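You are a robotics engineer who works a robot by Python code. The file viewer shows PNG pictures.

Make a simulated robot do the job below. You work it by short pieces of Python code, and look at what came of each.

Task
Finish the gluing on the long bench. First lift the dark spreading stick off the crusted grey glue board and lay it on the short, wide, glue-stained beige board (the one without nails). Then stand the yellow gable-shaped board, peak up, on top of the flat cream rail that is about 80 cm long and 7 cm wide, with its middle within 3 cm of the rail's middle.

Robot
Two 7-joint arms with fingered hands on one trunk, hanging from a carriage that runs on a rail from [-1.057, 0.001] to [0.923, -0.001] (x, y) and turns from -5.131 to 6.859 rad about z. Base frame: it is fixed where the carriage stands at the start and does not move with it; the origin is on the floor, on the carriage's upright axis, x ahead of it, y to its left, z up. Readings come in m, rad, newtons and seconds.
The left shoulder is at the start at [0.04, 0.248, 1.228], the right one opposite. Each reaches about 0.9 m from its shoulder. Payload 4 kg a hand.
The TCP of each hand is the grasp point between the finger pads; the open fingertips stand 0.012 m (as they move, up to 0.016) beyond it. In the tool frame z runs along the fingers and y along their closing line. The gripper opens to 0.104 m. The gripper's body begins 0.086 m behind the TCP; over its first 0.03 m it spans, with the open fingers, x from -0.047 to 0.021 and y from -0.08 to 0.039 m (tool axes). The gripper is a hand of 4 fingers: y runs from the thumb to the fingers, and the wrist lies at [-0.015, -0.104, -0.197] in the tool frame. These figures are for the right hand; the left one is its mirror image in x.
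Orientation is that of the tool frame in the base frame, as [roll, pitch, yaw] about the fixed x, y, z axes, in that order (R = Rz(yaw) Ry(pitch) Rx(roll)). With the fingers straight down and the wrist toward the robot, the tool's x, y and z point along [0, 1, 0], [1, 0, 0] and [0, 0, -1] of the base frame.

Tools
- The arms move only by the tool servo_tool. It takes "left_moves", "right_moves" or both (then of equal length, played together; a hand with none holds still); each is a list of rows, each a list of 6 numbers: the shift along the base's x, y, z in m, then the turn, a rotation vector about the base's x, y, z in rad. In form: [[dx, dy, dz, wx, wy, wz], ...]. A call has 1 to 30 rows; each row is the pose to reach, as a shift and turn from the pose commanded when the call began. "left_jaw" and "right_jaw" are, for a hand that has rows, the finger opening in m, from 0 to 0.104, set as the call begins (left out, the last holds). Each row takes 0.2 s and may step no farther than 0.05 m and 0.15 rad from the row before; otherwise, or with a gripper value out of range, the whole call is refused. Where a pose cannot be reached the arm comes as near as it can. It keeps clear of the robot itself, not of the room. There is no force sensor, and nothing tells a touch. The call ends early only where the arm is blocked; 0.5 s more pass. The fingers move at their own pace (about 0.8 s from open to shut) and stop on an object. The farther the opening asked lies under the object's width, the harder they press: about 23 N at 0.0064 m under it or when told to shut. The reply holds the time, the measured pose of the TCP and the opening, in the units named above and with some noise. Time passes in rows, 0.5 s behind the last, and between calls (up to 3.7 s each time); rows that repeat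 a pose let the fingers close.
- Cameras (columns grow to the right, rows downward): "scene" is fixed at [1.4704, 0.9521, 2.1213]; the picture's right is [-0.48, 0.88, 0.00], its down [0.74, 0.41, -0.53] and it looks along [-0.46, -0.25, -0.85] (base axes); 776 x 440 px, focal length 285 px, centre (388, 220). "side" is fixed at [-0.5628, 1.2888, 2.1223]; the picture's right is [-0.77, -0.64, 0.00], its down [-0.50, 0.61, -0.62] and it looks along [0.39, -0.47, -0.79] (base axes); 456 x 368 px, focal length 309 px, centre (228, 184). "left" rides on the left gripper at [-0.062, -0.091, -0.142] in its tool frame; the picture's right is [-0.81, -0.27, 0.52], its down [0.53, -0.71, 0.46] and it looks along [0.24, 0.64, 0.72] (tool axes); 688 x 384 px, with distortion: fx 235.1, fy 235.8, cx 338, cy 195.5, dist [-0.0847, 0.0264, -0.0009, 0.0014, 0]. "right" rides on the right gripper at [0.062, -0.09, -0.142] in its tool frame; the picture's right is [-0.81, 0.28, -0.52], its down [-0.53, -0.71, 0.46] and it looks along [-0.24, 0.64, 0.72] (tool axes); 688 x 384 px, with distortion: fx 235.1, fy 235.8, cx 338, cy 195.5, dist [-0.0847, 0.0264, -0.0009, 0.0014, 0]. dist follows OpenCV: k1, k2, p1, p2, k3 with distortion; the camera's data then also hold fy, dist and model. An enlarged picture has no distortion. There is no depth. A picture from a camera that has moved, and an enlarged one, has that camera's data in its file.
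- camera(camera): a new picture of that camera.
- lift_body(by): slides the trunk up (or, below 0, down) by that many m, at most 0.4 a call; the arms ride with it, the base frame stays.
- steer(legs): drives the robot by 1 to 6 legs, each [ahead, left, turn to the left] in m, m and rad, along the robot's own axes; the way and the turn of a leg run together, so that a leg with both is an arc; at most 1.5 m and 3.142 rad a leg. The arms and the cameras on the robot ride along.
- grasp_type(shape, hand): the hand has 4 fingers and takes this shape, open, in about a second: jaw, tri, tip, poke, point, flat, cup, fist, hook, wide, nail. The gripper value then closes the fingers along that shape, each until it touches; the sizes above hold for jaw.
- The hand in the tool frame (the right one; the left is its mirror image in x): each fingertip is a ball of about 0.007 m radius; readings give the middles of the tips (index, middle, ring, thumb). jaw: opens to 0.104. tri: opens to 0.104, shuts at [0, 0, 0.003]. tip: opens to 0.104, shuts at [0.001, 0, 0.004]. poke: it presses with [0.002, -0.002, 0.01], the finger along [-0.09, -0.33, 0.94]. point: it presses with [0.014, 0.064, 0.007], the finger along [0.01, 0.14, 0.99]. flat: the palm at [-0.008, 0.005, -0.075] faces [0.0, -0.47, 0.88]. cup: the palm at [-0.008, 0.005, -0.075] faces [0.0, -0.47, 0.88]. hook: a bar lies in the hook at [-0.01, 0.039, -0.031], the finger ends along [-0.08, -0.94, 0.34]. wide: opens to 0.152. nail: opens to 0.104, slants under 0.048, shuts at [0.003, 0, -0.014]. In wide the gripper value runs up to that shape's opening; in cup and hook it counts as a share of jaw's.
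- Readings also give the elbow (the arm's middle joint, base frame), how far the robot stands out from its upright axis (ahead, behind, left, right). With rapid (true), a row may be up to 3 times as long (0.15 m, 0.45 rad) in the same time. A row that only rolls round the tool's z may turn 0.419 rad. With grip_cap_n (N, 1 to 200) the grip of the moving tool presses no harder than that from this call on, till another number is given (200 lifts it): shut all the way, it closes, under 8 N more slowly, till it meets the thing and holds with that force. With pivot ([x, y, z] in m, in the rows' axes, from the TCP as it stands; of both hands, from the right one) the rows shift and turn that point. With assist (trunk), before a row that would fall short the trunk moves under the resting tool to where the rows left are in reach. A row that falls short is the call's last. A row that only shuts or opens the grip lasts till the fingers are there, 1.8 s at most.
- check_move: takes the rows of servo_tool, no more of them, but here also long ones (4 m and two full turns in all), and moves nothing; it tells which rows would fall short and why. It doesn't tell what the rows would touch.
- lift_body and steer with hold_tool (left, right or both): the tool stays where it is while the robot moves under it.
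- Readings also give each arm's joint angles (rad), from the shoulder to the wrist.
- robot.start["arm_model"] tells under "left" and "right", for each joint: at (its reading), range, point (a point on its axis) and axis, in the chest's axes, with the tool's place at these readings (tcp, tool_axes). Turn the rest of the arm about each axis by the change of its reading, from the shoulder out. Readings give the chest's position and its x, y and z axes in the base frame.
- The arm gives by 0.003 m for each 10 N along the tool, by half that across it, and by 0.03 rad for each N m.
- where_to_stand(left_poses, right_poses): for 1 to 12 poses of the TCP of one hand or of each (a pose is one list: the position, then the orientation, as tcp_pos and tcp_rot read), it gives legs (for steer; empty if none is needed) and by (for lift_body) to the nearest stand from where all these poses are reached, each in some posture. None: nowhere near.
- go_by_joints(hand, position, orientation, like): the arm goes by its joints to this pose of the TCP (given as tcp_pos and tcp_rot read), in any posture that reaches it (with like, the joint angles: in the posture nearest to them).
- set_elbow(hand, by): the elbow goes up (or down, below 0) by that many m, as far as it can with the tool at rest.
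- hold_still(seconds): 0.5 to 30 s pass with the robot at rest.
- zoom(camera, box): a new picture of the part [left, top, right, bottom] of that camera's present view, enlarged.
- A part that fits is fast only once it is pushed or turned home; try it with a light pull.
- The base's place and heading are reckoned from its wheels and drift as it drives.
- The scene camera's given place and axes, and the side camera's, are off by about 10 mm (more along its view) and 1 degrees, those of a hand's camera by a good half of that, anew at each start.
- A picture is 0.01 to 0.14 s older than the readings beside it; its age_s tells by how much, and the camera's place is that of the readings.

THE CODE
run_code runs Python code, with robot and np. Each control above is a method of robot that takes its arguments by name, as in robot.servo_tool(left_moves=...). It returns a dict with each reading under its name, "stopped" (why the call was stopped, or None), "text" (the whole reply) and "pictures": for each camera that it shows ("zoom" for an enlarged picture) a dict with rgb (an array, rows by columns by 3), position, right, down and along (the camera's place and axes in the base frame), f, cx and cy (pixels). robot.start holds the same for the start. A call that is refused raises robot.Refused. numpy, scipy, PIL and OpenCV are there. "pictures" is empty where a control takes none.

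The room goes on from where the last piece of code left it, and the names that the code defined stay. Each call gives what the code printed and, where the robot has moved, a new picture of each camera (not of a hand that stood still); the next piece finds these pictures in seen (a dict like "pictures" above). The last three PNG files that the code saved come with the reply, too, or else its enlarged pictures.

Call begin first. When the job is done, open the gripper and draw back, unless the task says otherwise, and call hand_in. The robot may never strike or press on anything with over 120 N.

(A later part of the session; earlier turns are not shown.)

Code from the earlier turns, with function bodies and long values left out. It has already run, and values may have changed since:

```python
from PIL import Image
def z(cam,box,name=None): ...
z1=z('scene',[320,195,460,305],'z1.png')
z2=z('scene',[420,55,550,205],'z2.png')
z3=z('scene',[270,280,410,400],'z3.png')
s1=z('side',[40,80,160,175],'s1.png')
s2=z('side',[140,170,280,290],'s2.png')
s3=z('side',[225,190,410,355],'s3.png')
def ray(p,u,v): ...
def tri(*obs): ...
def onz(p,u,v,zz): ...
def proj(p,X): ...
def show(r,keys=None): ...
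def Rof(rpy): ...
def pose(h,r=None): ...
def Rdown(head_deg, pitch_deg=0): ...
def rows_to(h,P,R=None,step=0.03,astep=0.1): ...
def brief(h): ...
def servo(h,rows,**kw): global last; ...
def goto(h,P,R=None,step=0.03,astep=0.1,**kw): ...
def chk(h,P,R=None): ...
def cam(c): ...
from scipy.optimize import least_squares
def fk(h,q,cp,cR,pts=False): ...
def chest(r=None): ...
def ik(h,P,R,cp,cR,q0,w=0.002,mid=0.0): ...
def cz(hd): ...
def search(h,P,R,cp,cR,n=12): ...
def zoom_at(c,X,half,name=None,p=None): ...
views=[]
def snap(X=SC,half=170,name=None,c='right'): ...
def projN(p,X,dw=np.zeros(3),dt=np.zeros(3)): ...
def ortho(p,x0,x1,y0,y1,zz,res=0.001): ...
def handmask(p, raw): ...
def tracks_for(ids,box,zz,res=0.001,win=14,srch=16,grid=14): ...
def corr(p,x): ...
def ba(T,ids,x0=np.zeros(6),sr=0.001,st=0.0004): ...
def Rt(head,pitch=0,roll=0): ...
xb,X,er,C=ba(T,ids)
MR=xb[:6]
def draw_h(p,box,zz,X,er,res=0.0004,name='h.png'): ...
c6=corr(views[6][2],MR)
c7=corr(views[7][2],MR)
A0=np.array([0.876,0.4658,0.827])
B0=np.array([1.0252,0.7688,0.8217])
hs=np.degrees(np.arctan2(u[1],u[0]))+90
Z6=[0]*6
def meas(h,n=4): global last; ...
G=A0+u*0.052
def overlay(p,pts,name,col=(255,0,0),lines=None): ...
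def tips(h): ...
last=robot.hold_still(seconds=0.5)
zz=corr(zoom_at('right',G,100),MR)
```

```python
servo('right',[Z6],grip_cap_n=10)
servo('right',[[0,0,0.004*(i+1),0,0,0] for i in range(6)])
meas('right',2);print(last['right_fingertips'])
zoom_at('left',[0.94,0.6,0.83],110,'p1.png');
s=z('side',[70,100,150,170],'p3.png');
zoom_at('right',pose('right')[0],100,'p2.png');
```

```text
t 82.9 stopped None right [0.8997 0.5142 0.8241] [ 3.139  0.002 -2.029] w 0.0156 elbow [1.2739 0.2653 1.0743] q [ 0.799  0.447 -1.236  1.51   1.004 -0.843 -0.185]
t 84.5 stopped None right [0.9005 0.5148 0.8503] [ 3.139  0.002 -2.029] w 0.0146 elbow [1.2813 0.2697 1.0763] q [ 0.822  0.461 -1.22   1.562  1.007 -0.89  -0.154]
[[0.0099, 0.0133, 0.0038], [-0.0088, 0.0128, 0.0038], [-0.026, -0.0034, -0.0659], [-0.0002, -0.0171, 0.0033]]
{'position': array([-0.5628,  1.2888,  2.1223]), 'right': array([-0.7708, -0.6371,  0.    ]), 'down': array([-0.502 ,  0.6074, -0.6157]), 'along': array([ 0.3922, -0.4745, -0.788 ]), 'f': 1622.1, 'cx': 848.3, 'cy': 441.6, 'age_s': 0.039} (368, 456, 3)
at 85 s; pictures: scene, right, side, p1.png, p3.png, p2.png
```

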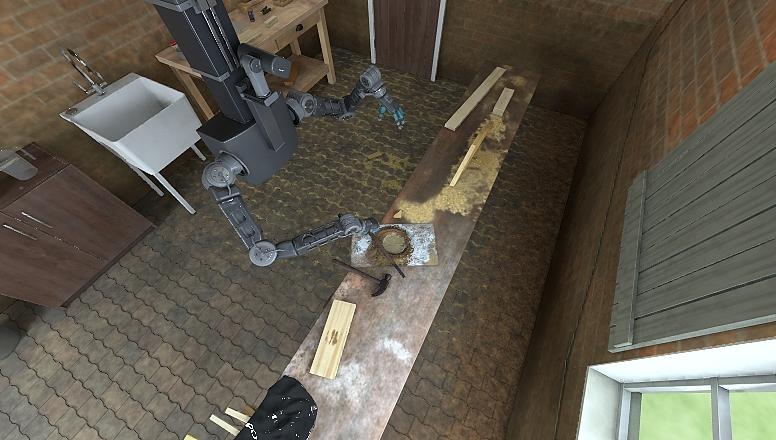

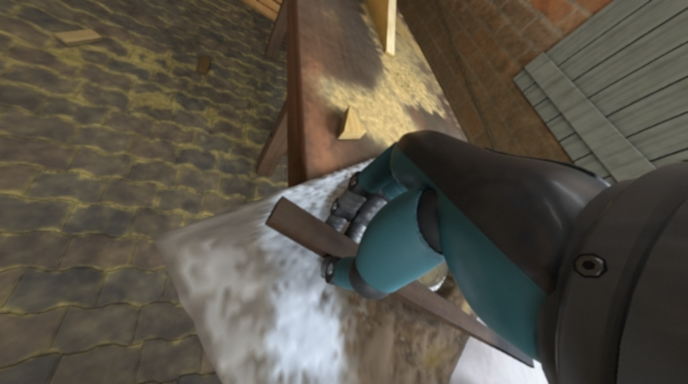

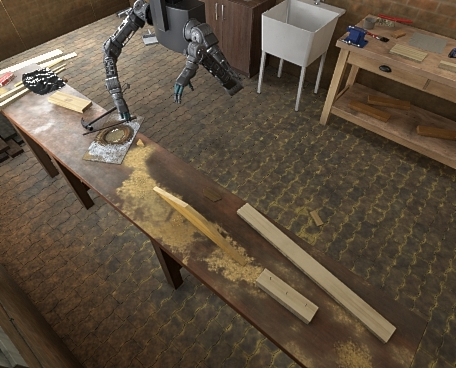

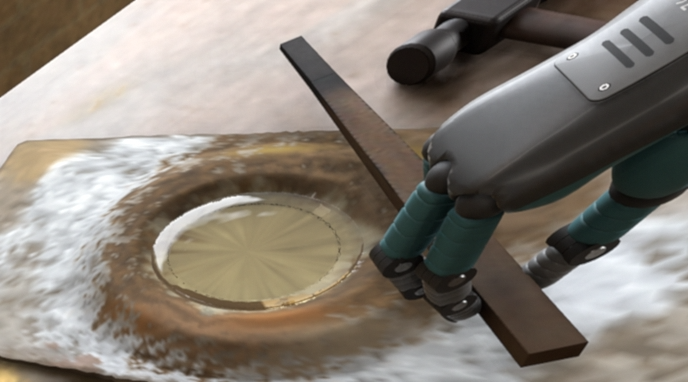

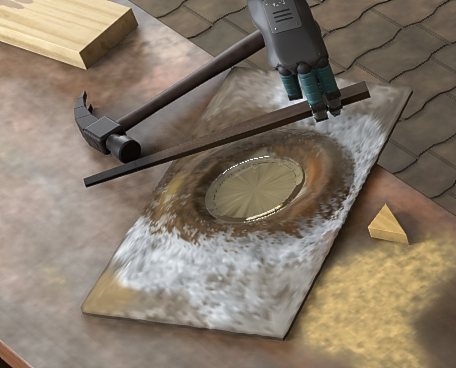

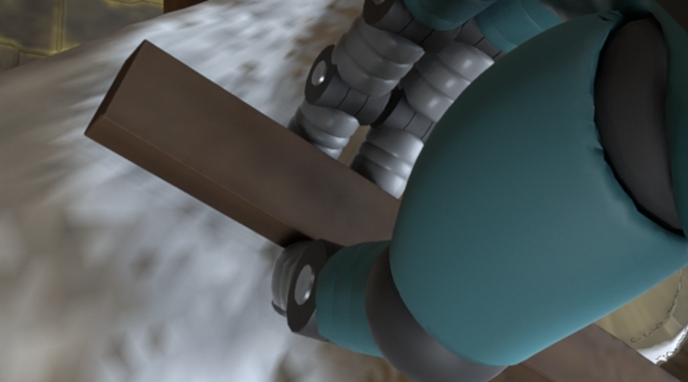

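```python
h0=robot.zoom(camera='right',box=[250,180,600,384])['pictures']['zoom']
servo('right',[[0,0,0.008*(i+1),0,0,0] for i in range(6)])
h1=robot.zoom(camera='right',box=[250,180,600,384])['pictures']['zoom']
last=robot.hold_still(seconds=2)
h2=robot.zoom(camera='right',box=[250,180,600,384])['pictures']['zoom']
print(last['right_fingertips'],last['right_width'])
Image.fromarray(np.vstack([h0['rgb'],h1['rgb'],h2['rgb']])).save('p2.png')
pl=zoom_at('left',[0.94,0.6,0.88],110,'p1.png');
s=z('side',[70,90,150,160],'p3.png');
```

```text
t 87.0 stopped None right [0.8994 0.5137 0.897 ] [ 3.139  0.002 -2.029] w 0.0145 elbow [1.2873 0.2743 1.0937] q [ 0.869  0.489 -1.185  1.653  1.028 -0.981 -0.105]
[[0.0099, 0.0133, 0.0038], [-0.0088, 0.0128, 0.0038], [-0.026, -0.0034, -0.0659], [-0.0002, -0.0171, 0.0033]] 0.0145
{'position': array([-0.5628,  1.2888,  2.1223]), 'right': array([-0.7708, -0.6371,  0.    ]), 'down': array([-0.502 ,  0.6074, -0.6157]), 'along': array([ 0.3922, -0.4745, -0.788 ]), 'f': 1622.1, 'cx': 848.3, 'cy': 494.2, 'age_s': 0.023} (368, 456, 3)
at 89 s; pictures: scene, right, side, p2.png, p1.png, p3.png
```

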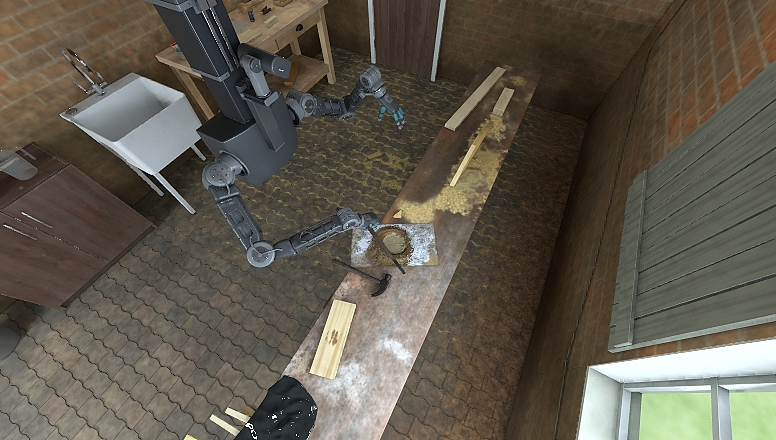

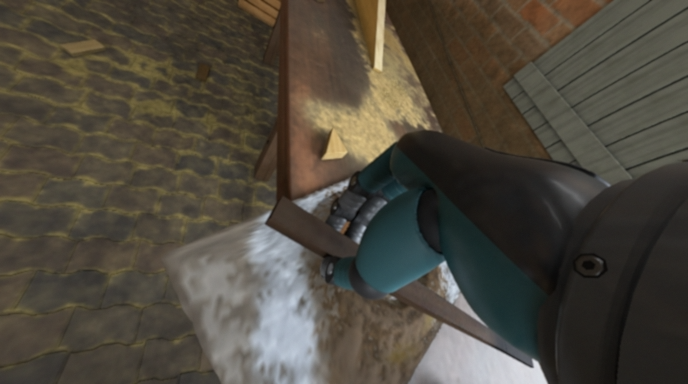

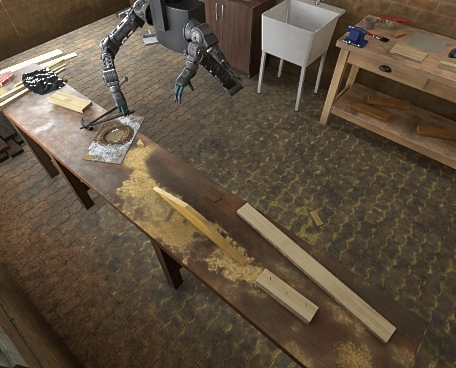

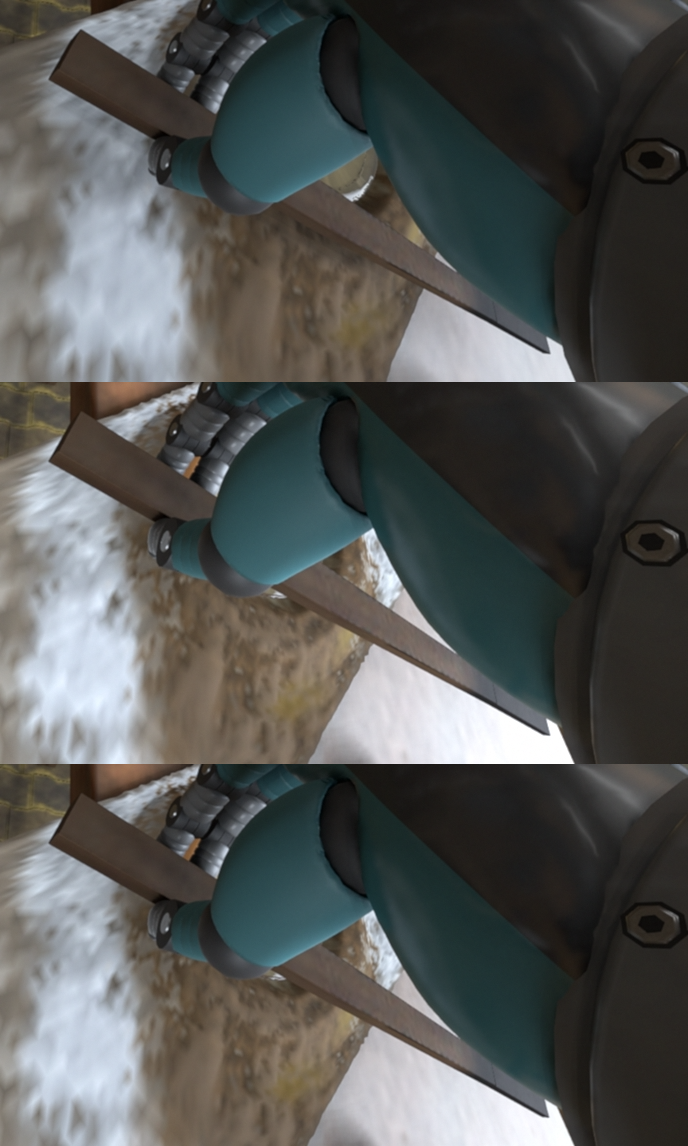

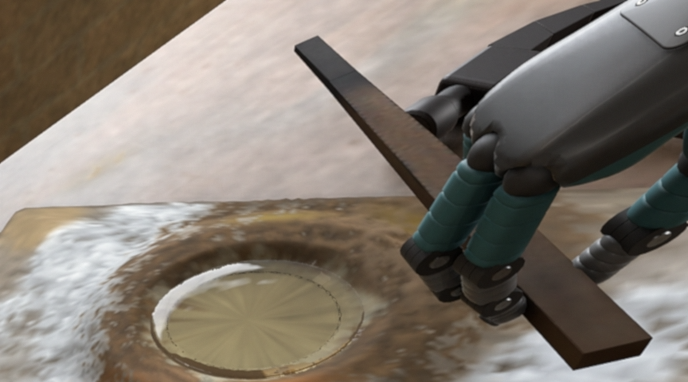

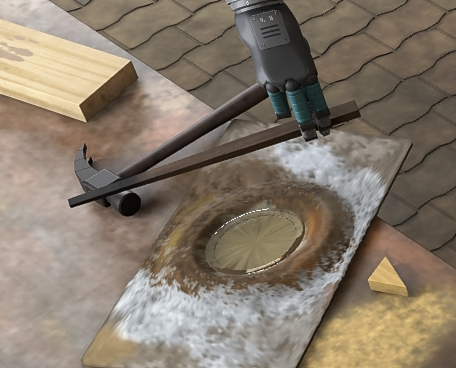

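```python
sS=z('scene',[320,195,460,305],'p2.png')
Tb=tracks_for([7,6],(1.15,1.6,0.5,0.85),0.825) if False else None
for c,pts in[(c6,[(133,140),(118,288),(510,152),(532,241)]),(c7,[(164,66),(40,197),(538,213)])]:
    print([onz(c,*a,0.825) for a in pts])
# ortho views of the stained board
ims=[ortho(c,1.2,1.62,0.5,0.76,0.825,0.0005)[0] for c in(c6,c7)]
Image.fromarray(np.vstack(ims)).save('o.png')
im=ortho(C[5],0.62,1.16,0.38,0.92,0.805,0.0005)[0];im2=ortho(C[3],0.62,1.16,0.38,0.92,0.805,0.0005)[0];im3=ortho(C[0],0.62,1.16,0.38,0.92,0.805,0.0005)[0]
print(onz(C[0],482,49,0.805),onz(C[0],19,347,0.805),onz(C[3],511,85,0.805),onz(C[3],7,371,0.805),onz(C[4],25,311,0.805),onz(C[4],427,98,0.805),onz(C[1],414,15,0.805))
```

```text
{'position': array([1.4704, 0.9521, 2.1213]), 'right': array([-0.4801,  0.8772,  0.    ]), 'down': array([ 0.745 ,  0.4077, -0.528 ]), 'along': array([-0.4632, -0.2535, -0.8492]), 'f': 1140.1, 'cx': 380.0, 'cy': 100.0, 'age_s': 0.05} (440, 776, 3)
[array([1.2361, 0.6366, 0.825 ]), array([1.2625, 0.5397, 0.825 ]), array([1.5303, 0.7162, 0.825 ]), array([1.554 , 0.6198, 0.825 ])]
[array([1.2366, 0.6357, 0.825 ]), array([1.2625, 0.5394, 0.825 ]), array([1.5277, 0.7132, 0.825 ])]
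[0.8763 0.8834 0.805 ] [0.8896 0.3971 0.805 ] [0.6753 0.7642 0.805 ] [1.0881 0.5114 0.805 ] [0.889  0.3977 0.805 ] [0.8805 0.8802 0.805 ] [0.6788 0.7633 0.805 ]
at 89 s; pictures: p2.png, o.png
```

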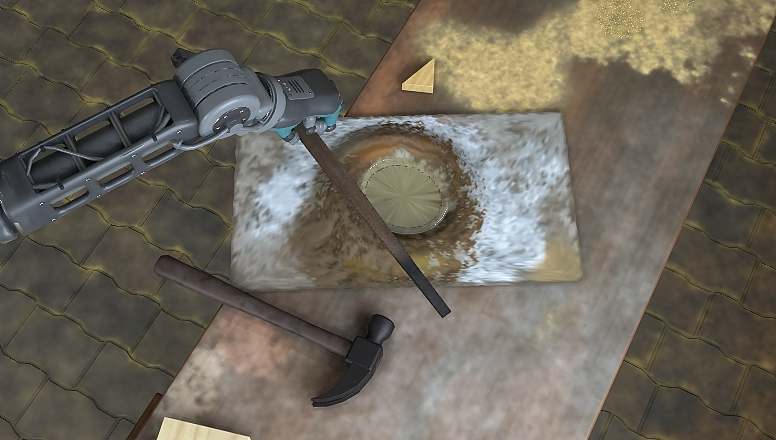

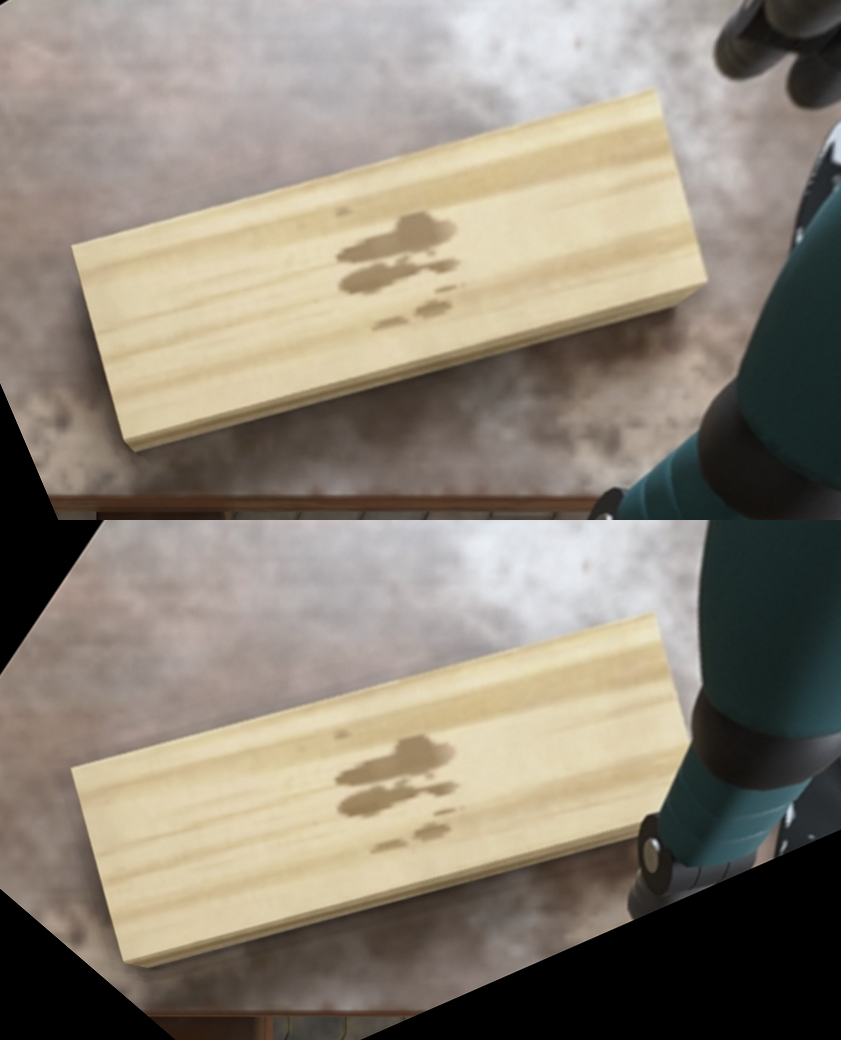

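```python
bg=[[1.2625,0.5395,0.825],[1.2363,0.6362,0.825],[1.527,0.714,0.825],[1.553,0.618,0.825]]
gl=[[0.889,0.3974,0.805],[0.677,0.7638,0.805],[0.878,0.882,0.805],[1.0895,0.513,0.805]]
obs_scene=[(z3,(366,71),bg[0]),(z3,(445,89),bg[1]),(z3,(367,365),bg[2]),(z3,(276,341),bg[3]),(z1,(238,121),gl[0]),(z1,(562,112),gl[1]),(z1,(582,279),gl[2]),(z1,(231,289),gl[3]),(z1,(287,126),A0),(z1,(443,335),B0)]
obs_side=[(s1,(196,86),bg[0]),(s1,(163,113),bg[1]),(s1,(28,73),bg[2]),(s1,(68,44),bg[3]),(s1,(398,143),gl[0]),(s1,(307,323),gl[1]),(s1,(161,304),gl[2]),(s1,(270,128),gl[3]),(s1,(370,154),A0),(s1,(164,214),B0)]
pairs=[((z2,284,381),(s2,63,50)),((z2,295,385),(s2,53,57)),((z2,349,263),(s2,161,106)),((z2,360,266),(s2,152,114)),((z2,403,193),(s2,341,284)),((z2,413,195),(s2,331,294)),((z2,271,204),(s3,72,29)),((z2,299,214),(s3,48,46)),((z2,423,34),(s3,404,308)),((z2,450,42),(s3,382,338))]
def f(x):
    r=[]
    for o,m in((obs_scene,x[:6]),(obs_side,x[6:])):
        for p,uv,X in o: r+=list((projN(corr(p,m),np.array(X))[0]-uv)/1.5)
    zs=[]
    for a,b in pairs:
        pa,pb=corr(a[0],x[:6]),corr(b[0],x[6:]);X,_=tri((pa,*a[1:]),(pb,*b[1:]));zs.append(X[2])
        r+=list((projN(pa,X)[0]-a[1:])/1.5)+list((projN(pb,X)[0]-b[1:])/1.5)
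    r+=[(zs[6]+zs[7]-zs[8]-zs[9])/0.004,(zs[0]+zs[1]-zs[4]-zs[5])/0.004]
    return np.r_[r,x/np.tile([.017]*3+[.01,.01,.02],2)]
s=least_squares(f,np.zeros(12),x_scale=0.01);MS,MD=s.x[:6],s.x[6:];print(MS,MD,np.round(s.fun,1))
for a,b in pairs: print(tri((corr(a[0],MS),*a[1:]),(corr(b[0],MD),*b[1:])))
sD=robot.zoom(camera='side',box=[70,90,150,160])['pictures']['zoom']
meas('right',2);p,R=pose('right')
Bn,e=tri((corr(sS,MS),447,315),(corr(sD,MD),69,199));print('B',Bn,e,R.inv().apply(Bn-p))
hz=corr(robot.zoom(camera='right',box=[240,185,440,296])['pictures']['zoom'],MR)
An,e=tri((corr(sD,MD),356,103),(corr(h2,MR),68,41));print('A',An,e,R.inv().apply(An-p))
```

```text
[-0.0044 -0.0076  0.0065 -0.0099  0.0012  0.0248] [ 0.0044 -0.0026 -0.0026 -0.0007 -0.0078  0.0086] [ 1.3 -0.2  0.8  0.4 -2.2  0.6  0.2  0.3  0.7  0.7 -1.7  1.  -0.3 -0.6  0.2 -1.7  0.2  1.   0.6 -1.3  0.8 -0.3 -2.8  3.4 -0.2  0.3 -0.1 -0.3  0.9
 -0.9 -0.7 -1.  -0.3 -0.6  1.8 -0.7  0.4  0.5  0.2 -0.4  0.1  0.1  0.2 -0.1  0.1  0.1  0.1 -0.1  0.1  0.1  0.1 -0.1 -0.1 -0.1 -0.2  0.2  0.2  0.2
  0.3 -0.3  0.2  0.2  0.3 -0.3 -0.3 -0.3 -0.3  0.3  0.2  0.2  0.2 -0.2 -0.2 -0.2 -0.2  0.3 -0.3 -0.3 -0.4  0.5  0.1  0.2 -0.3 -0.4  0.4 -1.   0.1
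  1.2  0.3 -0.2 -0.2 -0.1 -0.8  0.4]
(array([0.3959, 0.7439, 0.8061]), [0.0006, 0.0006])
(array([0.3964, 0.7665, 0.8079]), [0.0003, 0.0003])
(array([0.129, 0.758, 0.897]), [0.0004, 0.0004])
(array([0.1282, 0.7795, 0.8988]), [0.0005, 0.0005])
(array([-0.2461,  0.7763,  0.8048]), [0.0008, 0.0008])
(array([-0.2452,  0.7991,  0.8085]), [0.0009, 0.0009])
(array([-0.0543,  0.5251,  0.8187]), [0.0014, 0.0014])
(array([-0.0436,  0.5974,  0.8252]), [0.001, 0.001])
(array([-0.8666,  0.6241,  0.819 ]), [0.0009, 0.0009])
(array([-0.8545,  0.6986,  0.8243]), [0.0016, 0.0016])
B [1.0248 0.769  0.8807] [0.001, 0.001] [-0.2848  0.0009  0.0172]
A [0.8774 0.4641 0.9065] [0.0016, 0.0016] [ 0.0538 -0.0018 -0.0092]
at 90 s; pictures: scene, side, 165_zoom.png, 170_zoom.png
```

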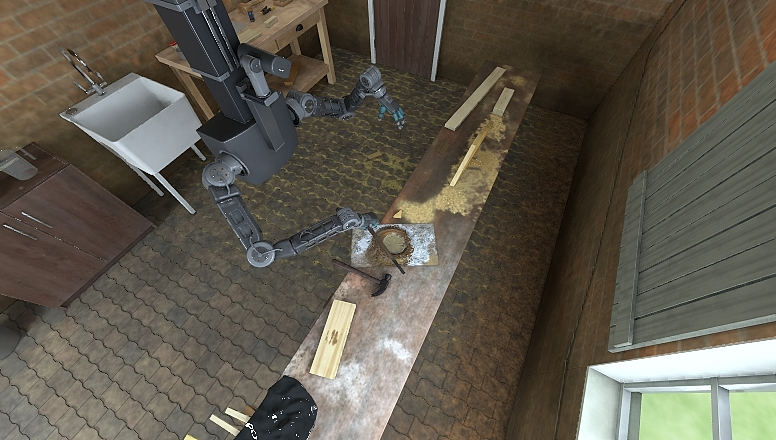

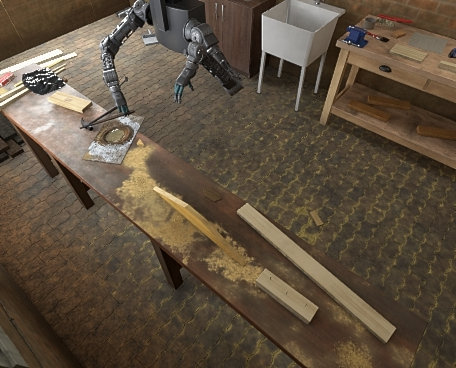

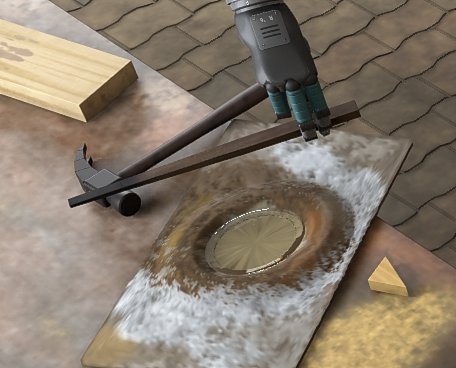

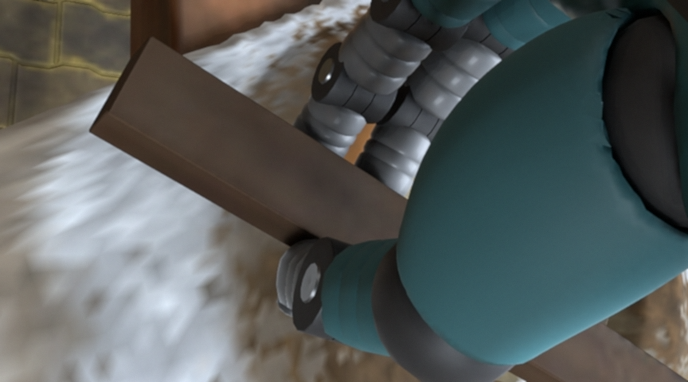

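```python
BCn=np.array([1.395,0.627,0.825]);db=np.array([np.cos(np.radians(15)),np.sin(np.radians(15)),0])
PP=BCn-0.112*db
Rp=Rt(105,0,-1.6)
print('tip dir',Rp.apply([-1,0,0]))
if Rp.apply([-1,0,0])[2]<0: Rp=Rt(105,0,1.6)
print('tip dir',Rp.apply([-1,0,0]))
chk('right',[PP[0],PP[1],0.92],Rp)
goto('right',[0.9,0.515,0.92],None,step=0.01)
goto('right',[PP[0],PP[1],0.91],Rp,step=0.015,astep=0.04)
print(last['right_fingertips'])
sS=z('scene',[270,280,410,400],'p2.png');sD=z('side',[35,70,115,135],'p3.png')
```

```text
tip dir [0.9655 0.2587 0.0279]
tip dir [0.9655 0.2587 0.0279]
every row is in reach
right fingertips at the last pose, as now bent (base frame): [[1.275, 0.609, 0.916], [1.292, 0.613, 0.916], [1.311, 0.601, 0.986], [1.291, 0.582, 0.917]]
t 90.9 stopped None right [0.8991 0.5143 0.9193] [ 3.137  0.002 -2.029] w 0.0141 elbow [1.2898 0.2779 1.0989] q [ 0.895  0.492 -1.166  1.681  1.045 -1.019 -0.087]
t 96.8 stopped None right [1.2889 0.5994 0.9106] [ 3.141  0.018 -2.882] w 0.0145 elbow [1.4356 0.1684 1.1583] q [ 0.726  1.075 -0.918  1.581  1.063 -0.82   0.195]
[[0.0082, 0.0126, 0.0035], [-0.0088, 0.013, 0.0044], [-0.026, -0.0034, -0.0659], [-0.0008, -0.0167, 0.0031]]
{'position': array([1.4704, 0.9521, 2.1213]), 'right': array([-0.4801,  0.8772,  0.    ]), 'down': array([ 0.745 ,  0.4077, -0.528 ]), 'along': array([-0.4632, -0.2535, -0.8492]), 'f': 1045.1, 'cx': 564.0, 'cy': -220.0, 'age_s': 0.025} (440, 776, 3)
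{'position': array([-0.5628,  1.2888,  2.1223]), 'right': array([-0.7708, -0.6371,  0.    ]), 'down': array([-0.502 ,  0.6074, -0.6157]), 'along': array([ 0.3922, -0.4745, -0.788 ]), 'f': 1746.9, 'cx': 1094.2, 'cy': 645.4, 'age_s': 0.031} (368, 456, 3)
at 97 s; pictures: scene, right, side, p2.png, p3.png
```

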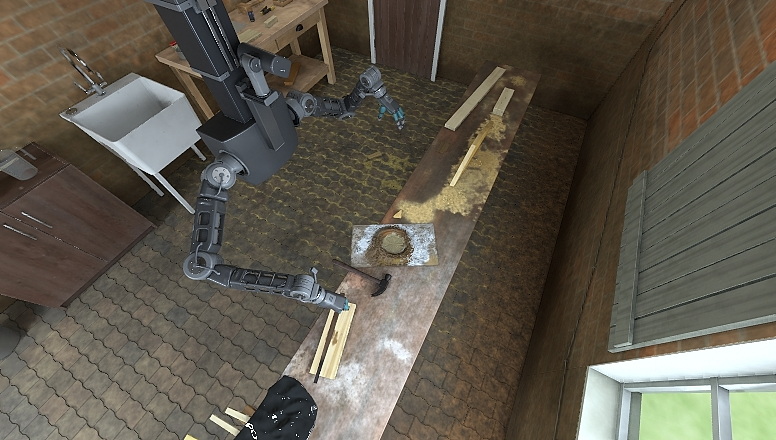

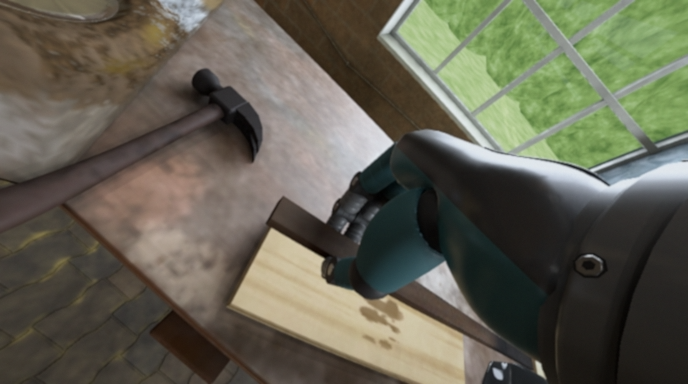

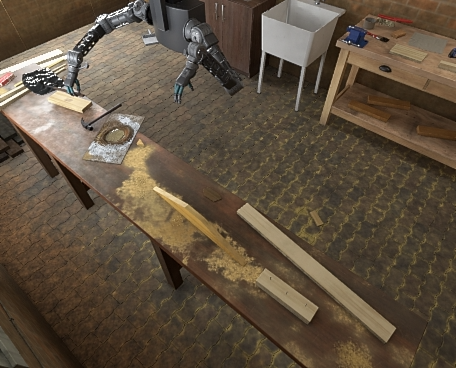

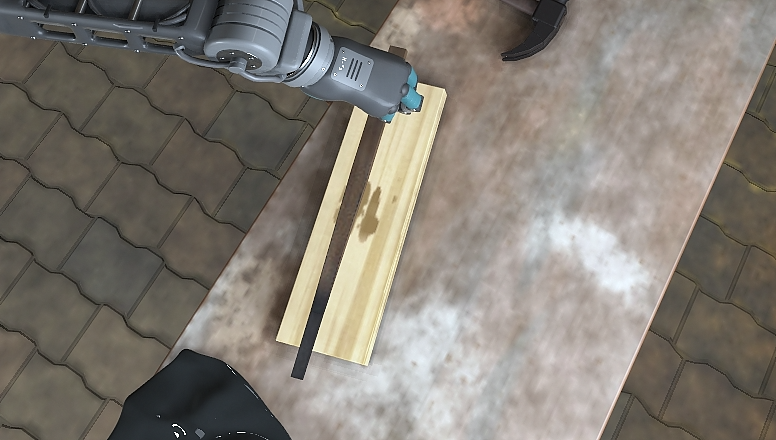

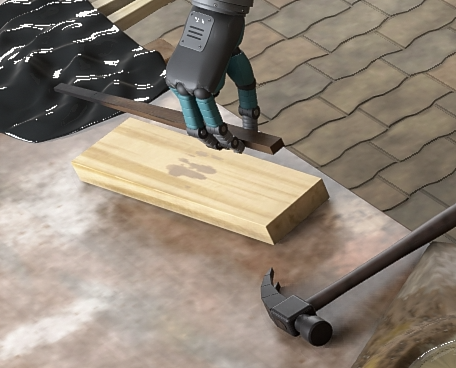

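```python
p,R=pose('right')
Bn,e=tri((corr(sS,MS),297,378),(corr(sD,MD),57,87));print('B',Bn,e,R.inv().apply(Bn-p))
An,e=tri((corr(sS,MS),398,47),(corr(sD,MD),277,142));print('A',An,e,R.inv().apply(An-p))
goto('right',[PP[0],PP[1],0.85],Rp,step=0.01)
meas('right',3)
goto('right',[PP[0],PP[1],0.838],Rp,step=0.003)
meas('right',3);print(np.array(tips('right')),last['right_fingertips'])
sS=z('scene',[270,280,410,400],'p2.png');sD=z('side',[35,70,115,135],'p3.png')
zz=corr(robot.zoom(camera='right',box=[200,160,600,384])['pictures']['zoom'],MR);overlay(zz,bg,'p1.png')
```

```text
B [1.5649 0.6747 0.8921] [0.0019, 0.0019] [-0.2857  0.0019  0.0237]
A [1.2373 0.5829 0.9131] [0.0007, 0.0007] [ 0.0541 -0.0027 -0.0035]
t 98.6 stopped None right [1.285  0.5981 0.8484] [-3.134  0.032 -2.88 ] w 0.0145 elbow [1.4236 0.1737 1.1389] q [ 0.689  1.009 -0.983  1.485  1.    -0.717  0.201]
t 101.1 stopped None right [1.2874 0.5977 0.8411] [ 3.138  0.028 -2.881] w 0.0132 elbow [1.4213 0.1745 1.1352] q [ 0.675  1.004 -0.983  1.468  1.002 -0.686  0.192]
[[1.2759 0.6085 0.8372]
 [1.2928 0.6125 0.8369]
 [1.3117 0.6003 0.9076]
 [1.2926 0.5805 0.8377]] [[0.0085, 0.0135, 0.0036], [-0.0088, 0.013, 0.0044], [-0.026, -0.0034, -0.0659], [-0.0005, -0.0179, 0.0033]]
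{'position': array([1.4704, 0.9521, 2.1213]), 'right': array([-0.4801,  0.8772,  0.    ]), 'down': array([ 0.745 ,  0.4077, -0.528 ]), 'along': array([-0.4632, -0.2535, -0.8492]), 'f': 1045.1, 'cx': 564.0, 'cy': -220.0, 'age_s': 0.045} (440, 776, 3)
{'position': array([-0.5628,  1.2888,  2.1223]), 'right': array([-0.7708, -0.6371,  0.    ]), 'down': array([-0.502 ,  0.6074, -0.6157]), 'along': array([ 0.3922, -0.4745, -0.788 ]), 'f': 1746.9, 'cx': 1094.2, 'cy': 645.4, 'age_s': 0.051} (368, 456, 3)
at 103 s; pictures: scene, right, side, p2.png, p3.png, p1.png
```

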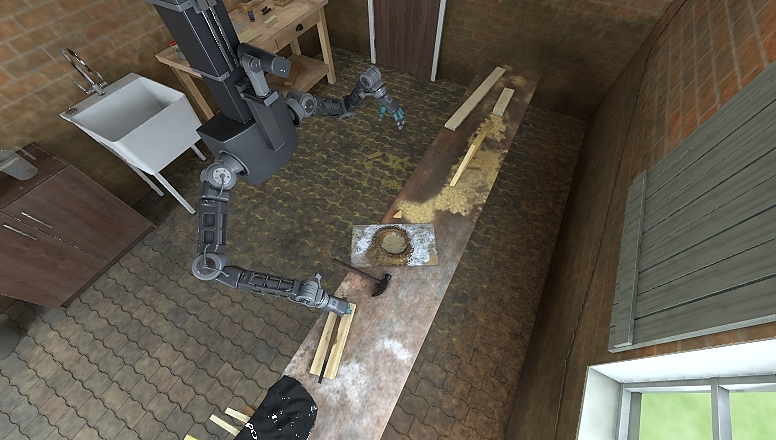

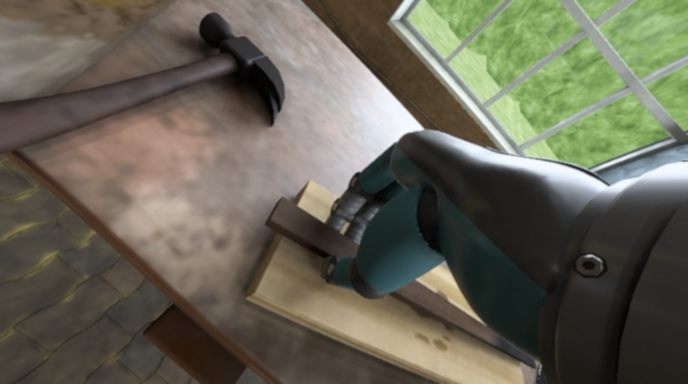

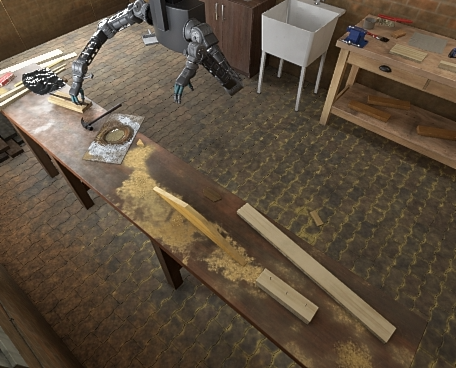

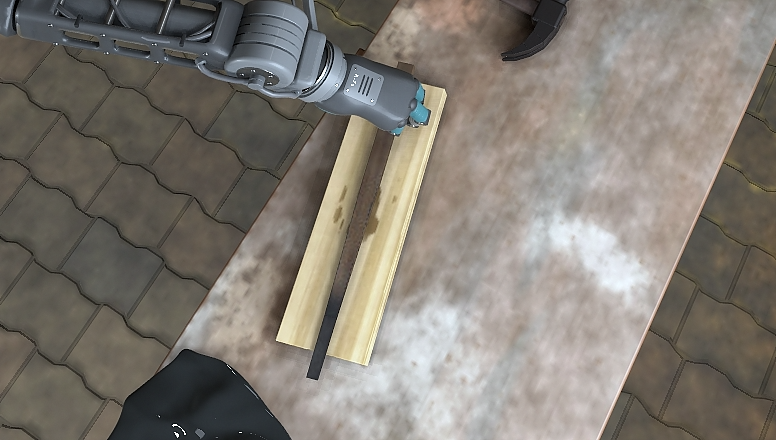

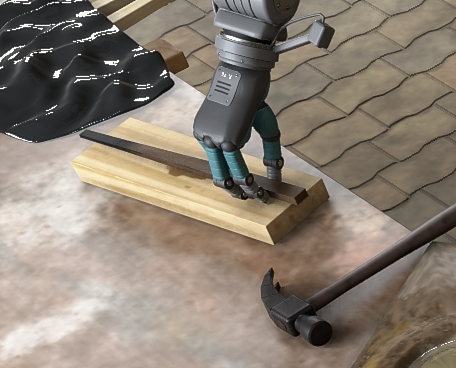

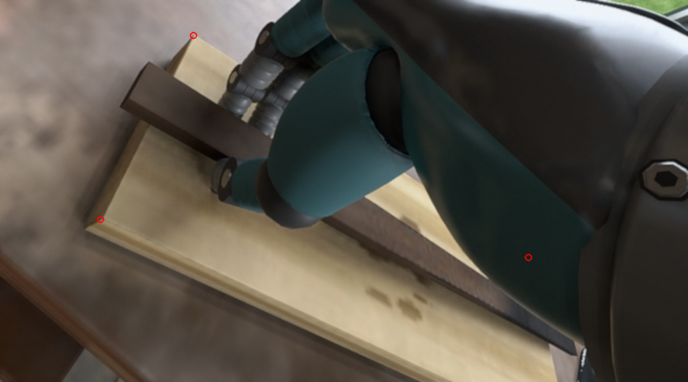

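```python
servo('right',[[0,0,-0.002,0,0,0],[0,0,-0.004,0,0,0],[0,0,-0.004,0,0,0]])
print(np.array(tips('right')))
servo('right',[Z6]*3,grip_cap_n=2)
servo('right',[Z6]*3,right_jaw=0.024)
servo('right',[Z6]*3,right_jaw=0.04)
zz=corr(robot.zoom(camera='right',box=[200,160,600,384])['pictures']['zoom'],MR);overlay(zz,bg,'p1.png')
servo('right',[[0,0,0.008*(i+1),0,0,0] for i in range(5)]+[[0,0,0.04+0.02*(i+1),0,0,0] for i in range(5)])
sS=z('scene',[270,280,410,400],'p2.png');sD=z('side',[35,70,115,135],'p3.png')
```

```text
t 103.4 stopped None right [1.2875 0.5981 0.8408] [ 3.138  0.027 -2.881] w 0.0137 elbow [1.4203 0.1749 1.1329] q [ 0.674  1.004 -0.983  1.464  1.005 -0.684  0.188]
[[1.2759 0.609  0.837 ]
 [1.2928 0.613  0.8367]
 [1.3118 0.6008 0.9074]
 [1.2927 0.581  0.8375]]
t 104.5 stopped None right [1.2881 0.6003 0.8408] [ 3.137  0.028 -2.884] w 0.0157 elbow [1.4224 0.1747 1.1352] q [ 0.675  1.002 -0.983  1.463  1.004 -0.684  0.188]
t 106.2 stopped None right [1.2882 0.6006 0.8408] [ 3.137  0.03  -2.881] w 0.0239 elbow [1.4224 0.1747 1.1352] q [ 0.674  1.002 -0.983  1.463  1.004 -0.682  0.187]
t 107.2 stopped None right [1.2873 0.5982 0.8392] [ 3.14   0.028 -2.884] w 0.0465 elbow [1.4217 0.178  1.1325] q [ 0.675  1.002 -0.983  1.463  1.004 -0.686  0.188]
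t 109.7 stopped None right [1.2871 0.5966 0.9759] [ 3.14   0.03  -2.884] w 0.0398 elbow [1.4466 0.1657 1.18  ] q [ 0.799  1.133 -0.876  1.677  1.11  -0.944  0.216]
{'position': array([1.4704, 0.9521, 2.1213]), 'right': array([-0.4801,  0.8772,  0.    ]), 'down': array([ 0.745 ,  0.4077, -0.528 ]), 'along': array([-0.4632, -0.2535, -0.8492]), 'f': 1045.1, 'cx': 564.0, 'cy': -220.0, 'age_s': 0.04} (440, 776, 3)
{'position': array([-0.5628,  1.2888,  2.1223]), 'right': array([-0.7708, -0.6371,  0.    ]), 'down': array([-0.502 ,  0.6074, -0.6157]), 'along': array([ 0.3922, -0.4745, -0.788 ]), 'f': 1746.9, 'cx': 1094.2, 'cy': 645.4, 'age_s': 0.046} (368, 456, 3)
at 110 s; pictures: scene, right, side, p1.png, p2.png, p3.png
```

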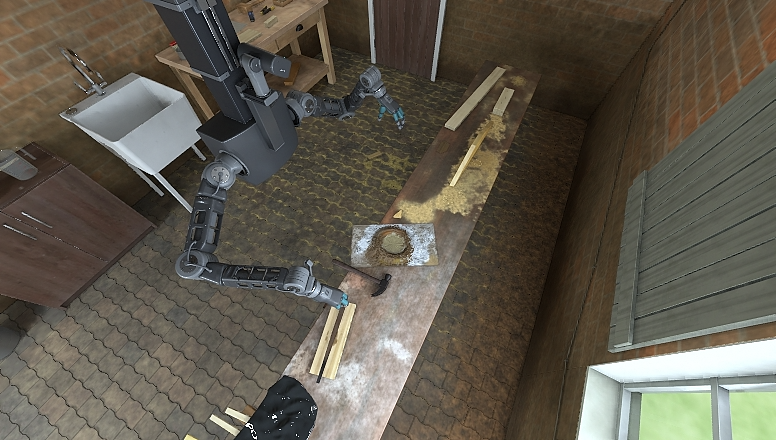

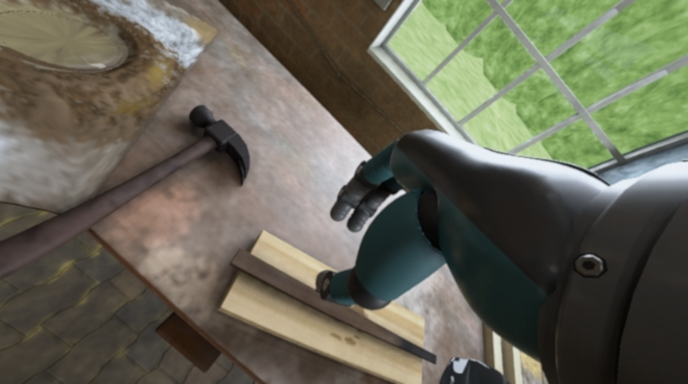

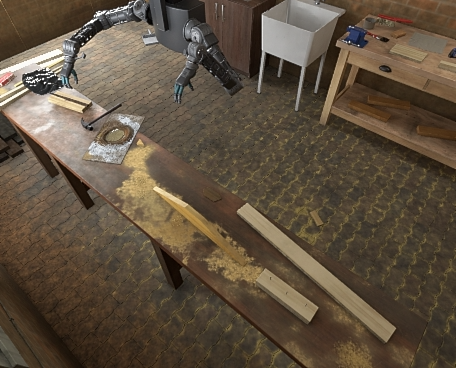

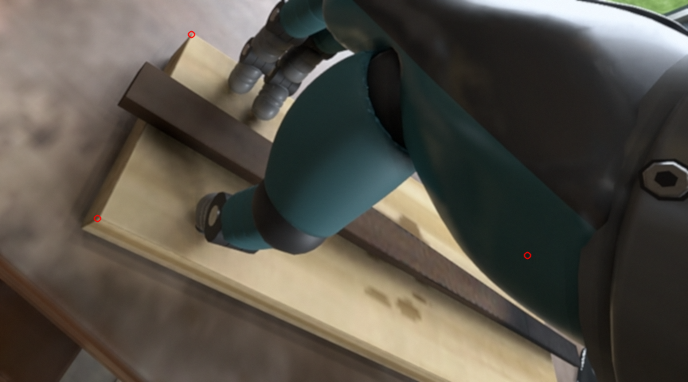

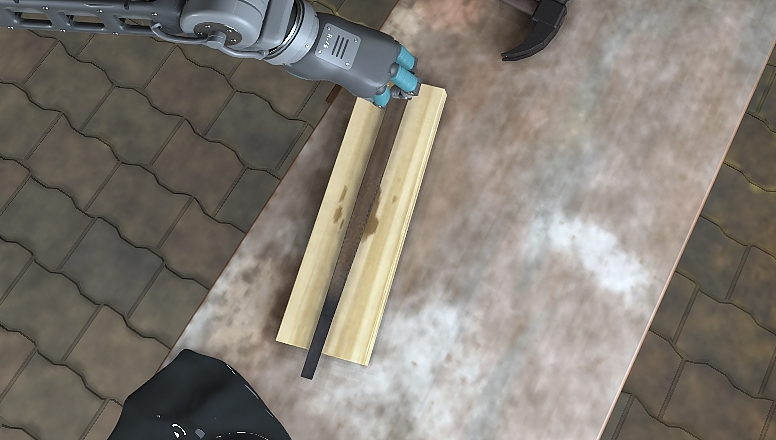

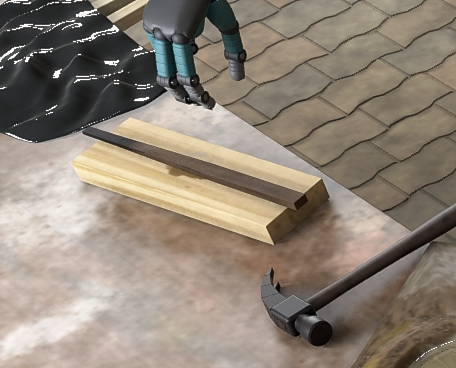

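```python
goto('right',[1.15,0.48,1.10],Rdown(90),right_jaw=0.104,grip_cap_n=200)
last=robot.grasp_type(shape='jaw',hand='right')
sc=corr(robot.start['pictures']['scene'],MS)
print('wall',onz(sc,400,76,0),onz(sc,560,117,0),'workbench',onz(sc,255,155,0),onz(sc,333,85,0))
for hd,xc,zc in[(110,-0.35,1.25),(110,-0.35,1.2),(105,-0.32,1.25),(115,-0.33,1.25)]:
    cp=np.array([xc,0,zc]);cR=cz(np.radians(hd));print(hd,xc,zc)
    for P,h in[([0.075,0.771,0.865],87),([0.075,0.771,0.99],87),([-0.455,0.611,0.89],83),([-0.455,0.611,0.99],83)]:
        q,e,m=ik('right',np.array(P),Rdown(h),cp,cR,np.array([0.8,0.7,-0.9,1.6,1.0,-1.1,0.4]),w=0.001,mid=0.002);print('  ',q,round(e,4),round(m,2),fk('right',q,cp,cR,True)[2][3])
```

```text
t 111.7 stopped None right [1.1507 0.481  1.1014] [ 3.136 -0.001 -3.134] w 0.0988 elbow [1.4415 0.1818 1.1997] q [ 0.942  1.121 -0.827  2.285  0.925 -1.506  0.981]
wall [-1.5949 -0.5829  0.    ] [-1.7297  1.3328  0.    ] workbench [ 0.2986 -1.2564  0.    ] [-1.0468 -1.2232  0.    ]
110 -0.35 1.25
   [ 0.6382  1.1513 -0.7386  1.0652  1.1285 -0.735   0.2838] 0.0 1.03 [0.1031 0.3227 1.1422]
   [ 0.7873  1.29   -0.7227  1.2309  1.1722 -0.9617  0.3104] 0.0 1.05 [0.1252 0.3153 1.189 ]
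   [ 0.9156  0.4145 -1.1458  1.5492  0.3338 -1.5701  1.4173] 0.0 0.44 [-0.1179  0.3954  1.0722]
   [ 1.2005  0.4846 -1.2758  1.6485  0.602  -1.6746  1.4844] 0.0 0.33 [-0.1098  0.4318  1.1494]
110 -0.35 1.2
   [ 0.684   1.2233 -0.7364  1.1537  1.1474 -0.8196  0.3108] 0.0 1.12 [0.1156 0.3181 1.1137]
   [ 0.8784  1.3053 -0.7091  1.2498  1.1751 -1.0689  0.2923] 0.0 0.94 [0.1263 0.3173 1.1512]
   [ 1.0485  0.4539 -1.2059  1.61    0.4611 -1.6333  1.4495] 0.0 0.37 [-0.113   0.4152  1.0577]
   [ 1.356   0.5029 -1.3404  1.665   0.742  -1.7     1.508 ] 0.0 0.31 [-0.1084  0.4427  1.1432]
105 -0.32 1.25
   [ 0.7761  0.9746 -0.7833  1.0301  0.9837 -0.8081  0.3132] 0.0 1.0 [0.1167 0.3196 1.1224]
   [ 0.9215  1.0886 -0.7614  1.1997  1.0255 -1.0458  0.3363] 0.0 0.96 [0.1393 0.3179 1.1653]
   [ 0.9937  0.214  -1.2185  1.3546  0.3395 -1.5202  1.3996] 0.0 0.49 [-0.1228  0.3806  1.0825]
   [ 1.2375  0.2688 -1.3062  1.4589  0.5839 -1.6355  1.4448] 0.0 0.37 [-0.114   0.413   1.1527]
115 -0.33 1.25
   [ 0.4189  1.2941 -0.6357  1.1913  1.1439 -0.6833  0.4237] 0.0 1.16 [0.1287 0.3306 1.163 ]
   [ 0.7314  1.4868 -0.8313  1.3453  1.275  -0.8577  0.4325] 0.0 1.08 [0.1488 0.3212 1.2267]
   [ 0.9016  0.4785 -1.1283  1.5864  0.3421 -1.6012  1.4674] 0.0 0.41 [-0.112   0.4151  1.0737]
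   [ 1.2012  0.555  -1.2767  1.6852  0.6179 -1.7006  1.5383] 0.0 0.31 [-0.1057  0.4519  1.1531]
at 113 s; pictures: scene, right, side
```

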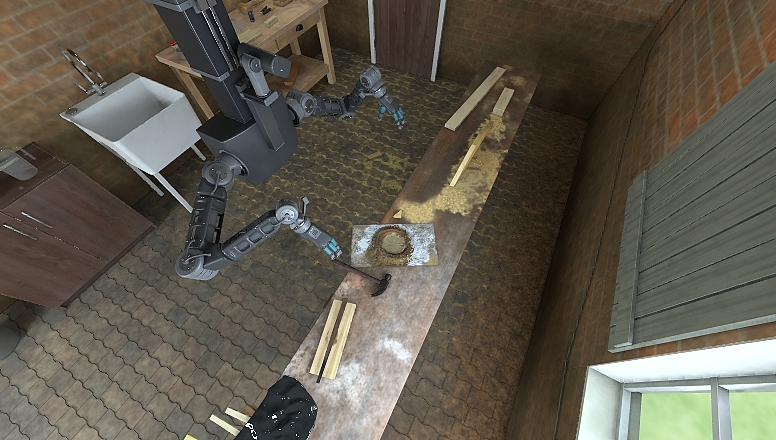

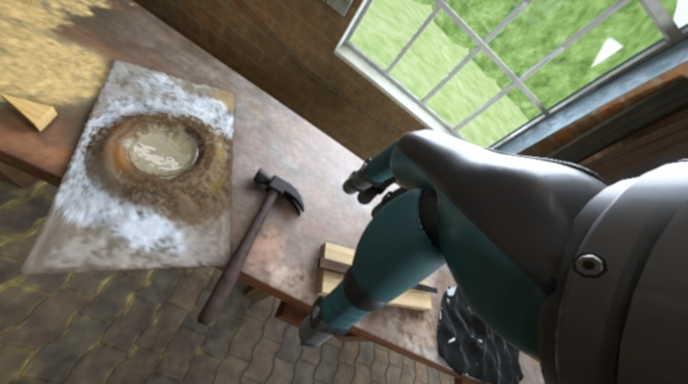

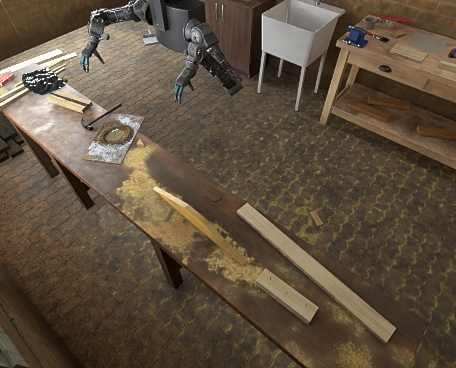

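```python
last=robot.steer(legs=[[0,1.285,0],[0,0,np.radians(20)]]); show(last,['robot x','chest','tcp','stands'])
GC=np.array([0.075,0.771,0.85]);RC=np.array([-0.455,0.611,0.82])
goto('right',[-0.25,0.55,1.12],Rdown(120)); robot.hold_still(seconds=0.5); i=snap(RC,half=260,name='c0.png');print(i)
```

```text
stopped: None
  left_tcp_pos [-0.9358, 0.2266, 1.1632]
  left_tcp_rot [3.141, 0.001, -2.801]
  right_tcp_pos [-0.3228, 0.5344, 1.1007]
  right_tcp_rot [3.138, -0.002, -2.804]
  robot x, y, heading [-0.3844, 0.0041, 1.904]
  stands out [0.559, 0.094, 0.583, 0.608]
  chest position [-0.3847, 0.0008, 1.2783]
  chest axes [[-0.334, 0.9426, 0.0], [-0.9426, -0.334, -0.0001], [-0.0001, -0.0001, 1.0]]
t 121.4 stopped None right [-0.2506  0.5513  1.119 ] [ 3.138  0.002 -2.614] w 0.1037 elbow [0.1149 0.2875 1.2518] q [ 0.862  1.428 -0.714  2.246  1.223 -1.211  0.628]
12
at 122 s; pictures: scene, right, left, side, c0.png
```

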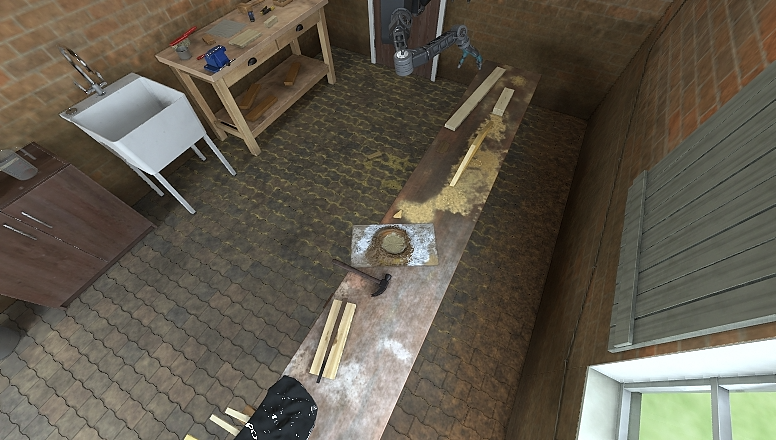

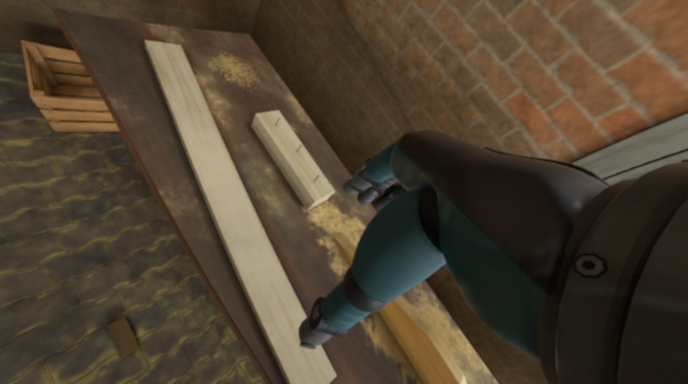

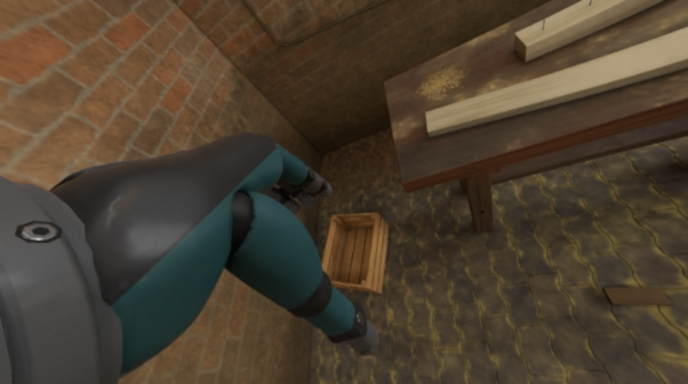

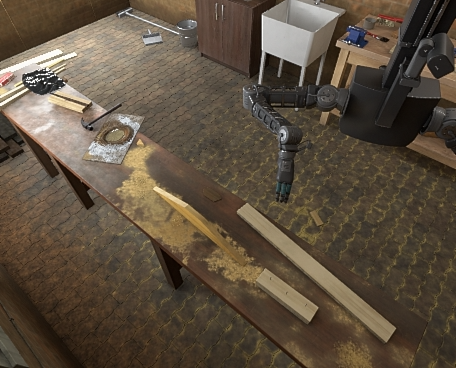

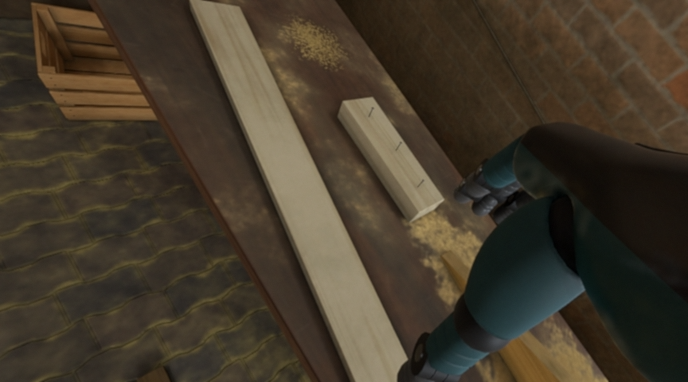

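```python
def view(P,R,X,half,name):
    q,e,m=ik('right',np.array(P),R,*chest(),np.array(last['right_joint angles']))
    if e>0.003 or m<0.1: print('skip',P,e,m);return None
    goto('right',P,R,step=0.035); robot.hold_still(seconds=0.5); i=snap(np.array(X),half=half,name=name);print('view',i);return corr(views[i][2],MR)
RE1=[-0.86,0.66,0.82];RE0=[-0.05,0.56,0.82]
d1=view([-0.62,0.62,0.97],Rdown(140),RE1,90,'c1.png')
d2=view([-0.64,0.48,1.02],Rdown(120),RE1,90,'c2.png')
d3=view([-0.12,0.50,0.99],Rdown(70),RE0,110,'c3.png')
```

```text
t 124.7 stopped None right [-0.6201  0.6185  0.9708] [-3.137 -0.004 -2.269] w 0.1037 elbow [-0.2145  0.41    1.1381] q [ 1.079  0.241 -1.108  1.246  0.796 -1.093  0.363]
view 13
t 126.6 stopped None right [-0.6377  0.4816  1.0223] [ 3.136  0.004 -2.621] w 0.1037 elbow [-0.234   0.4027  1.1259] q [ 1.04   0.176 -1.175  1.684  0.473 -1.578  1.042]
view 14
skip [-0.12, 0.5, 0.99] 4.369445065942333e-05 0.07446585909748471
at 127 s; pictures: scene, right, side, c1.png, c2.png
```

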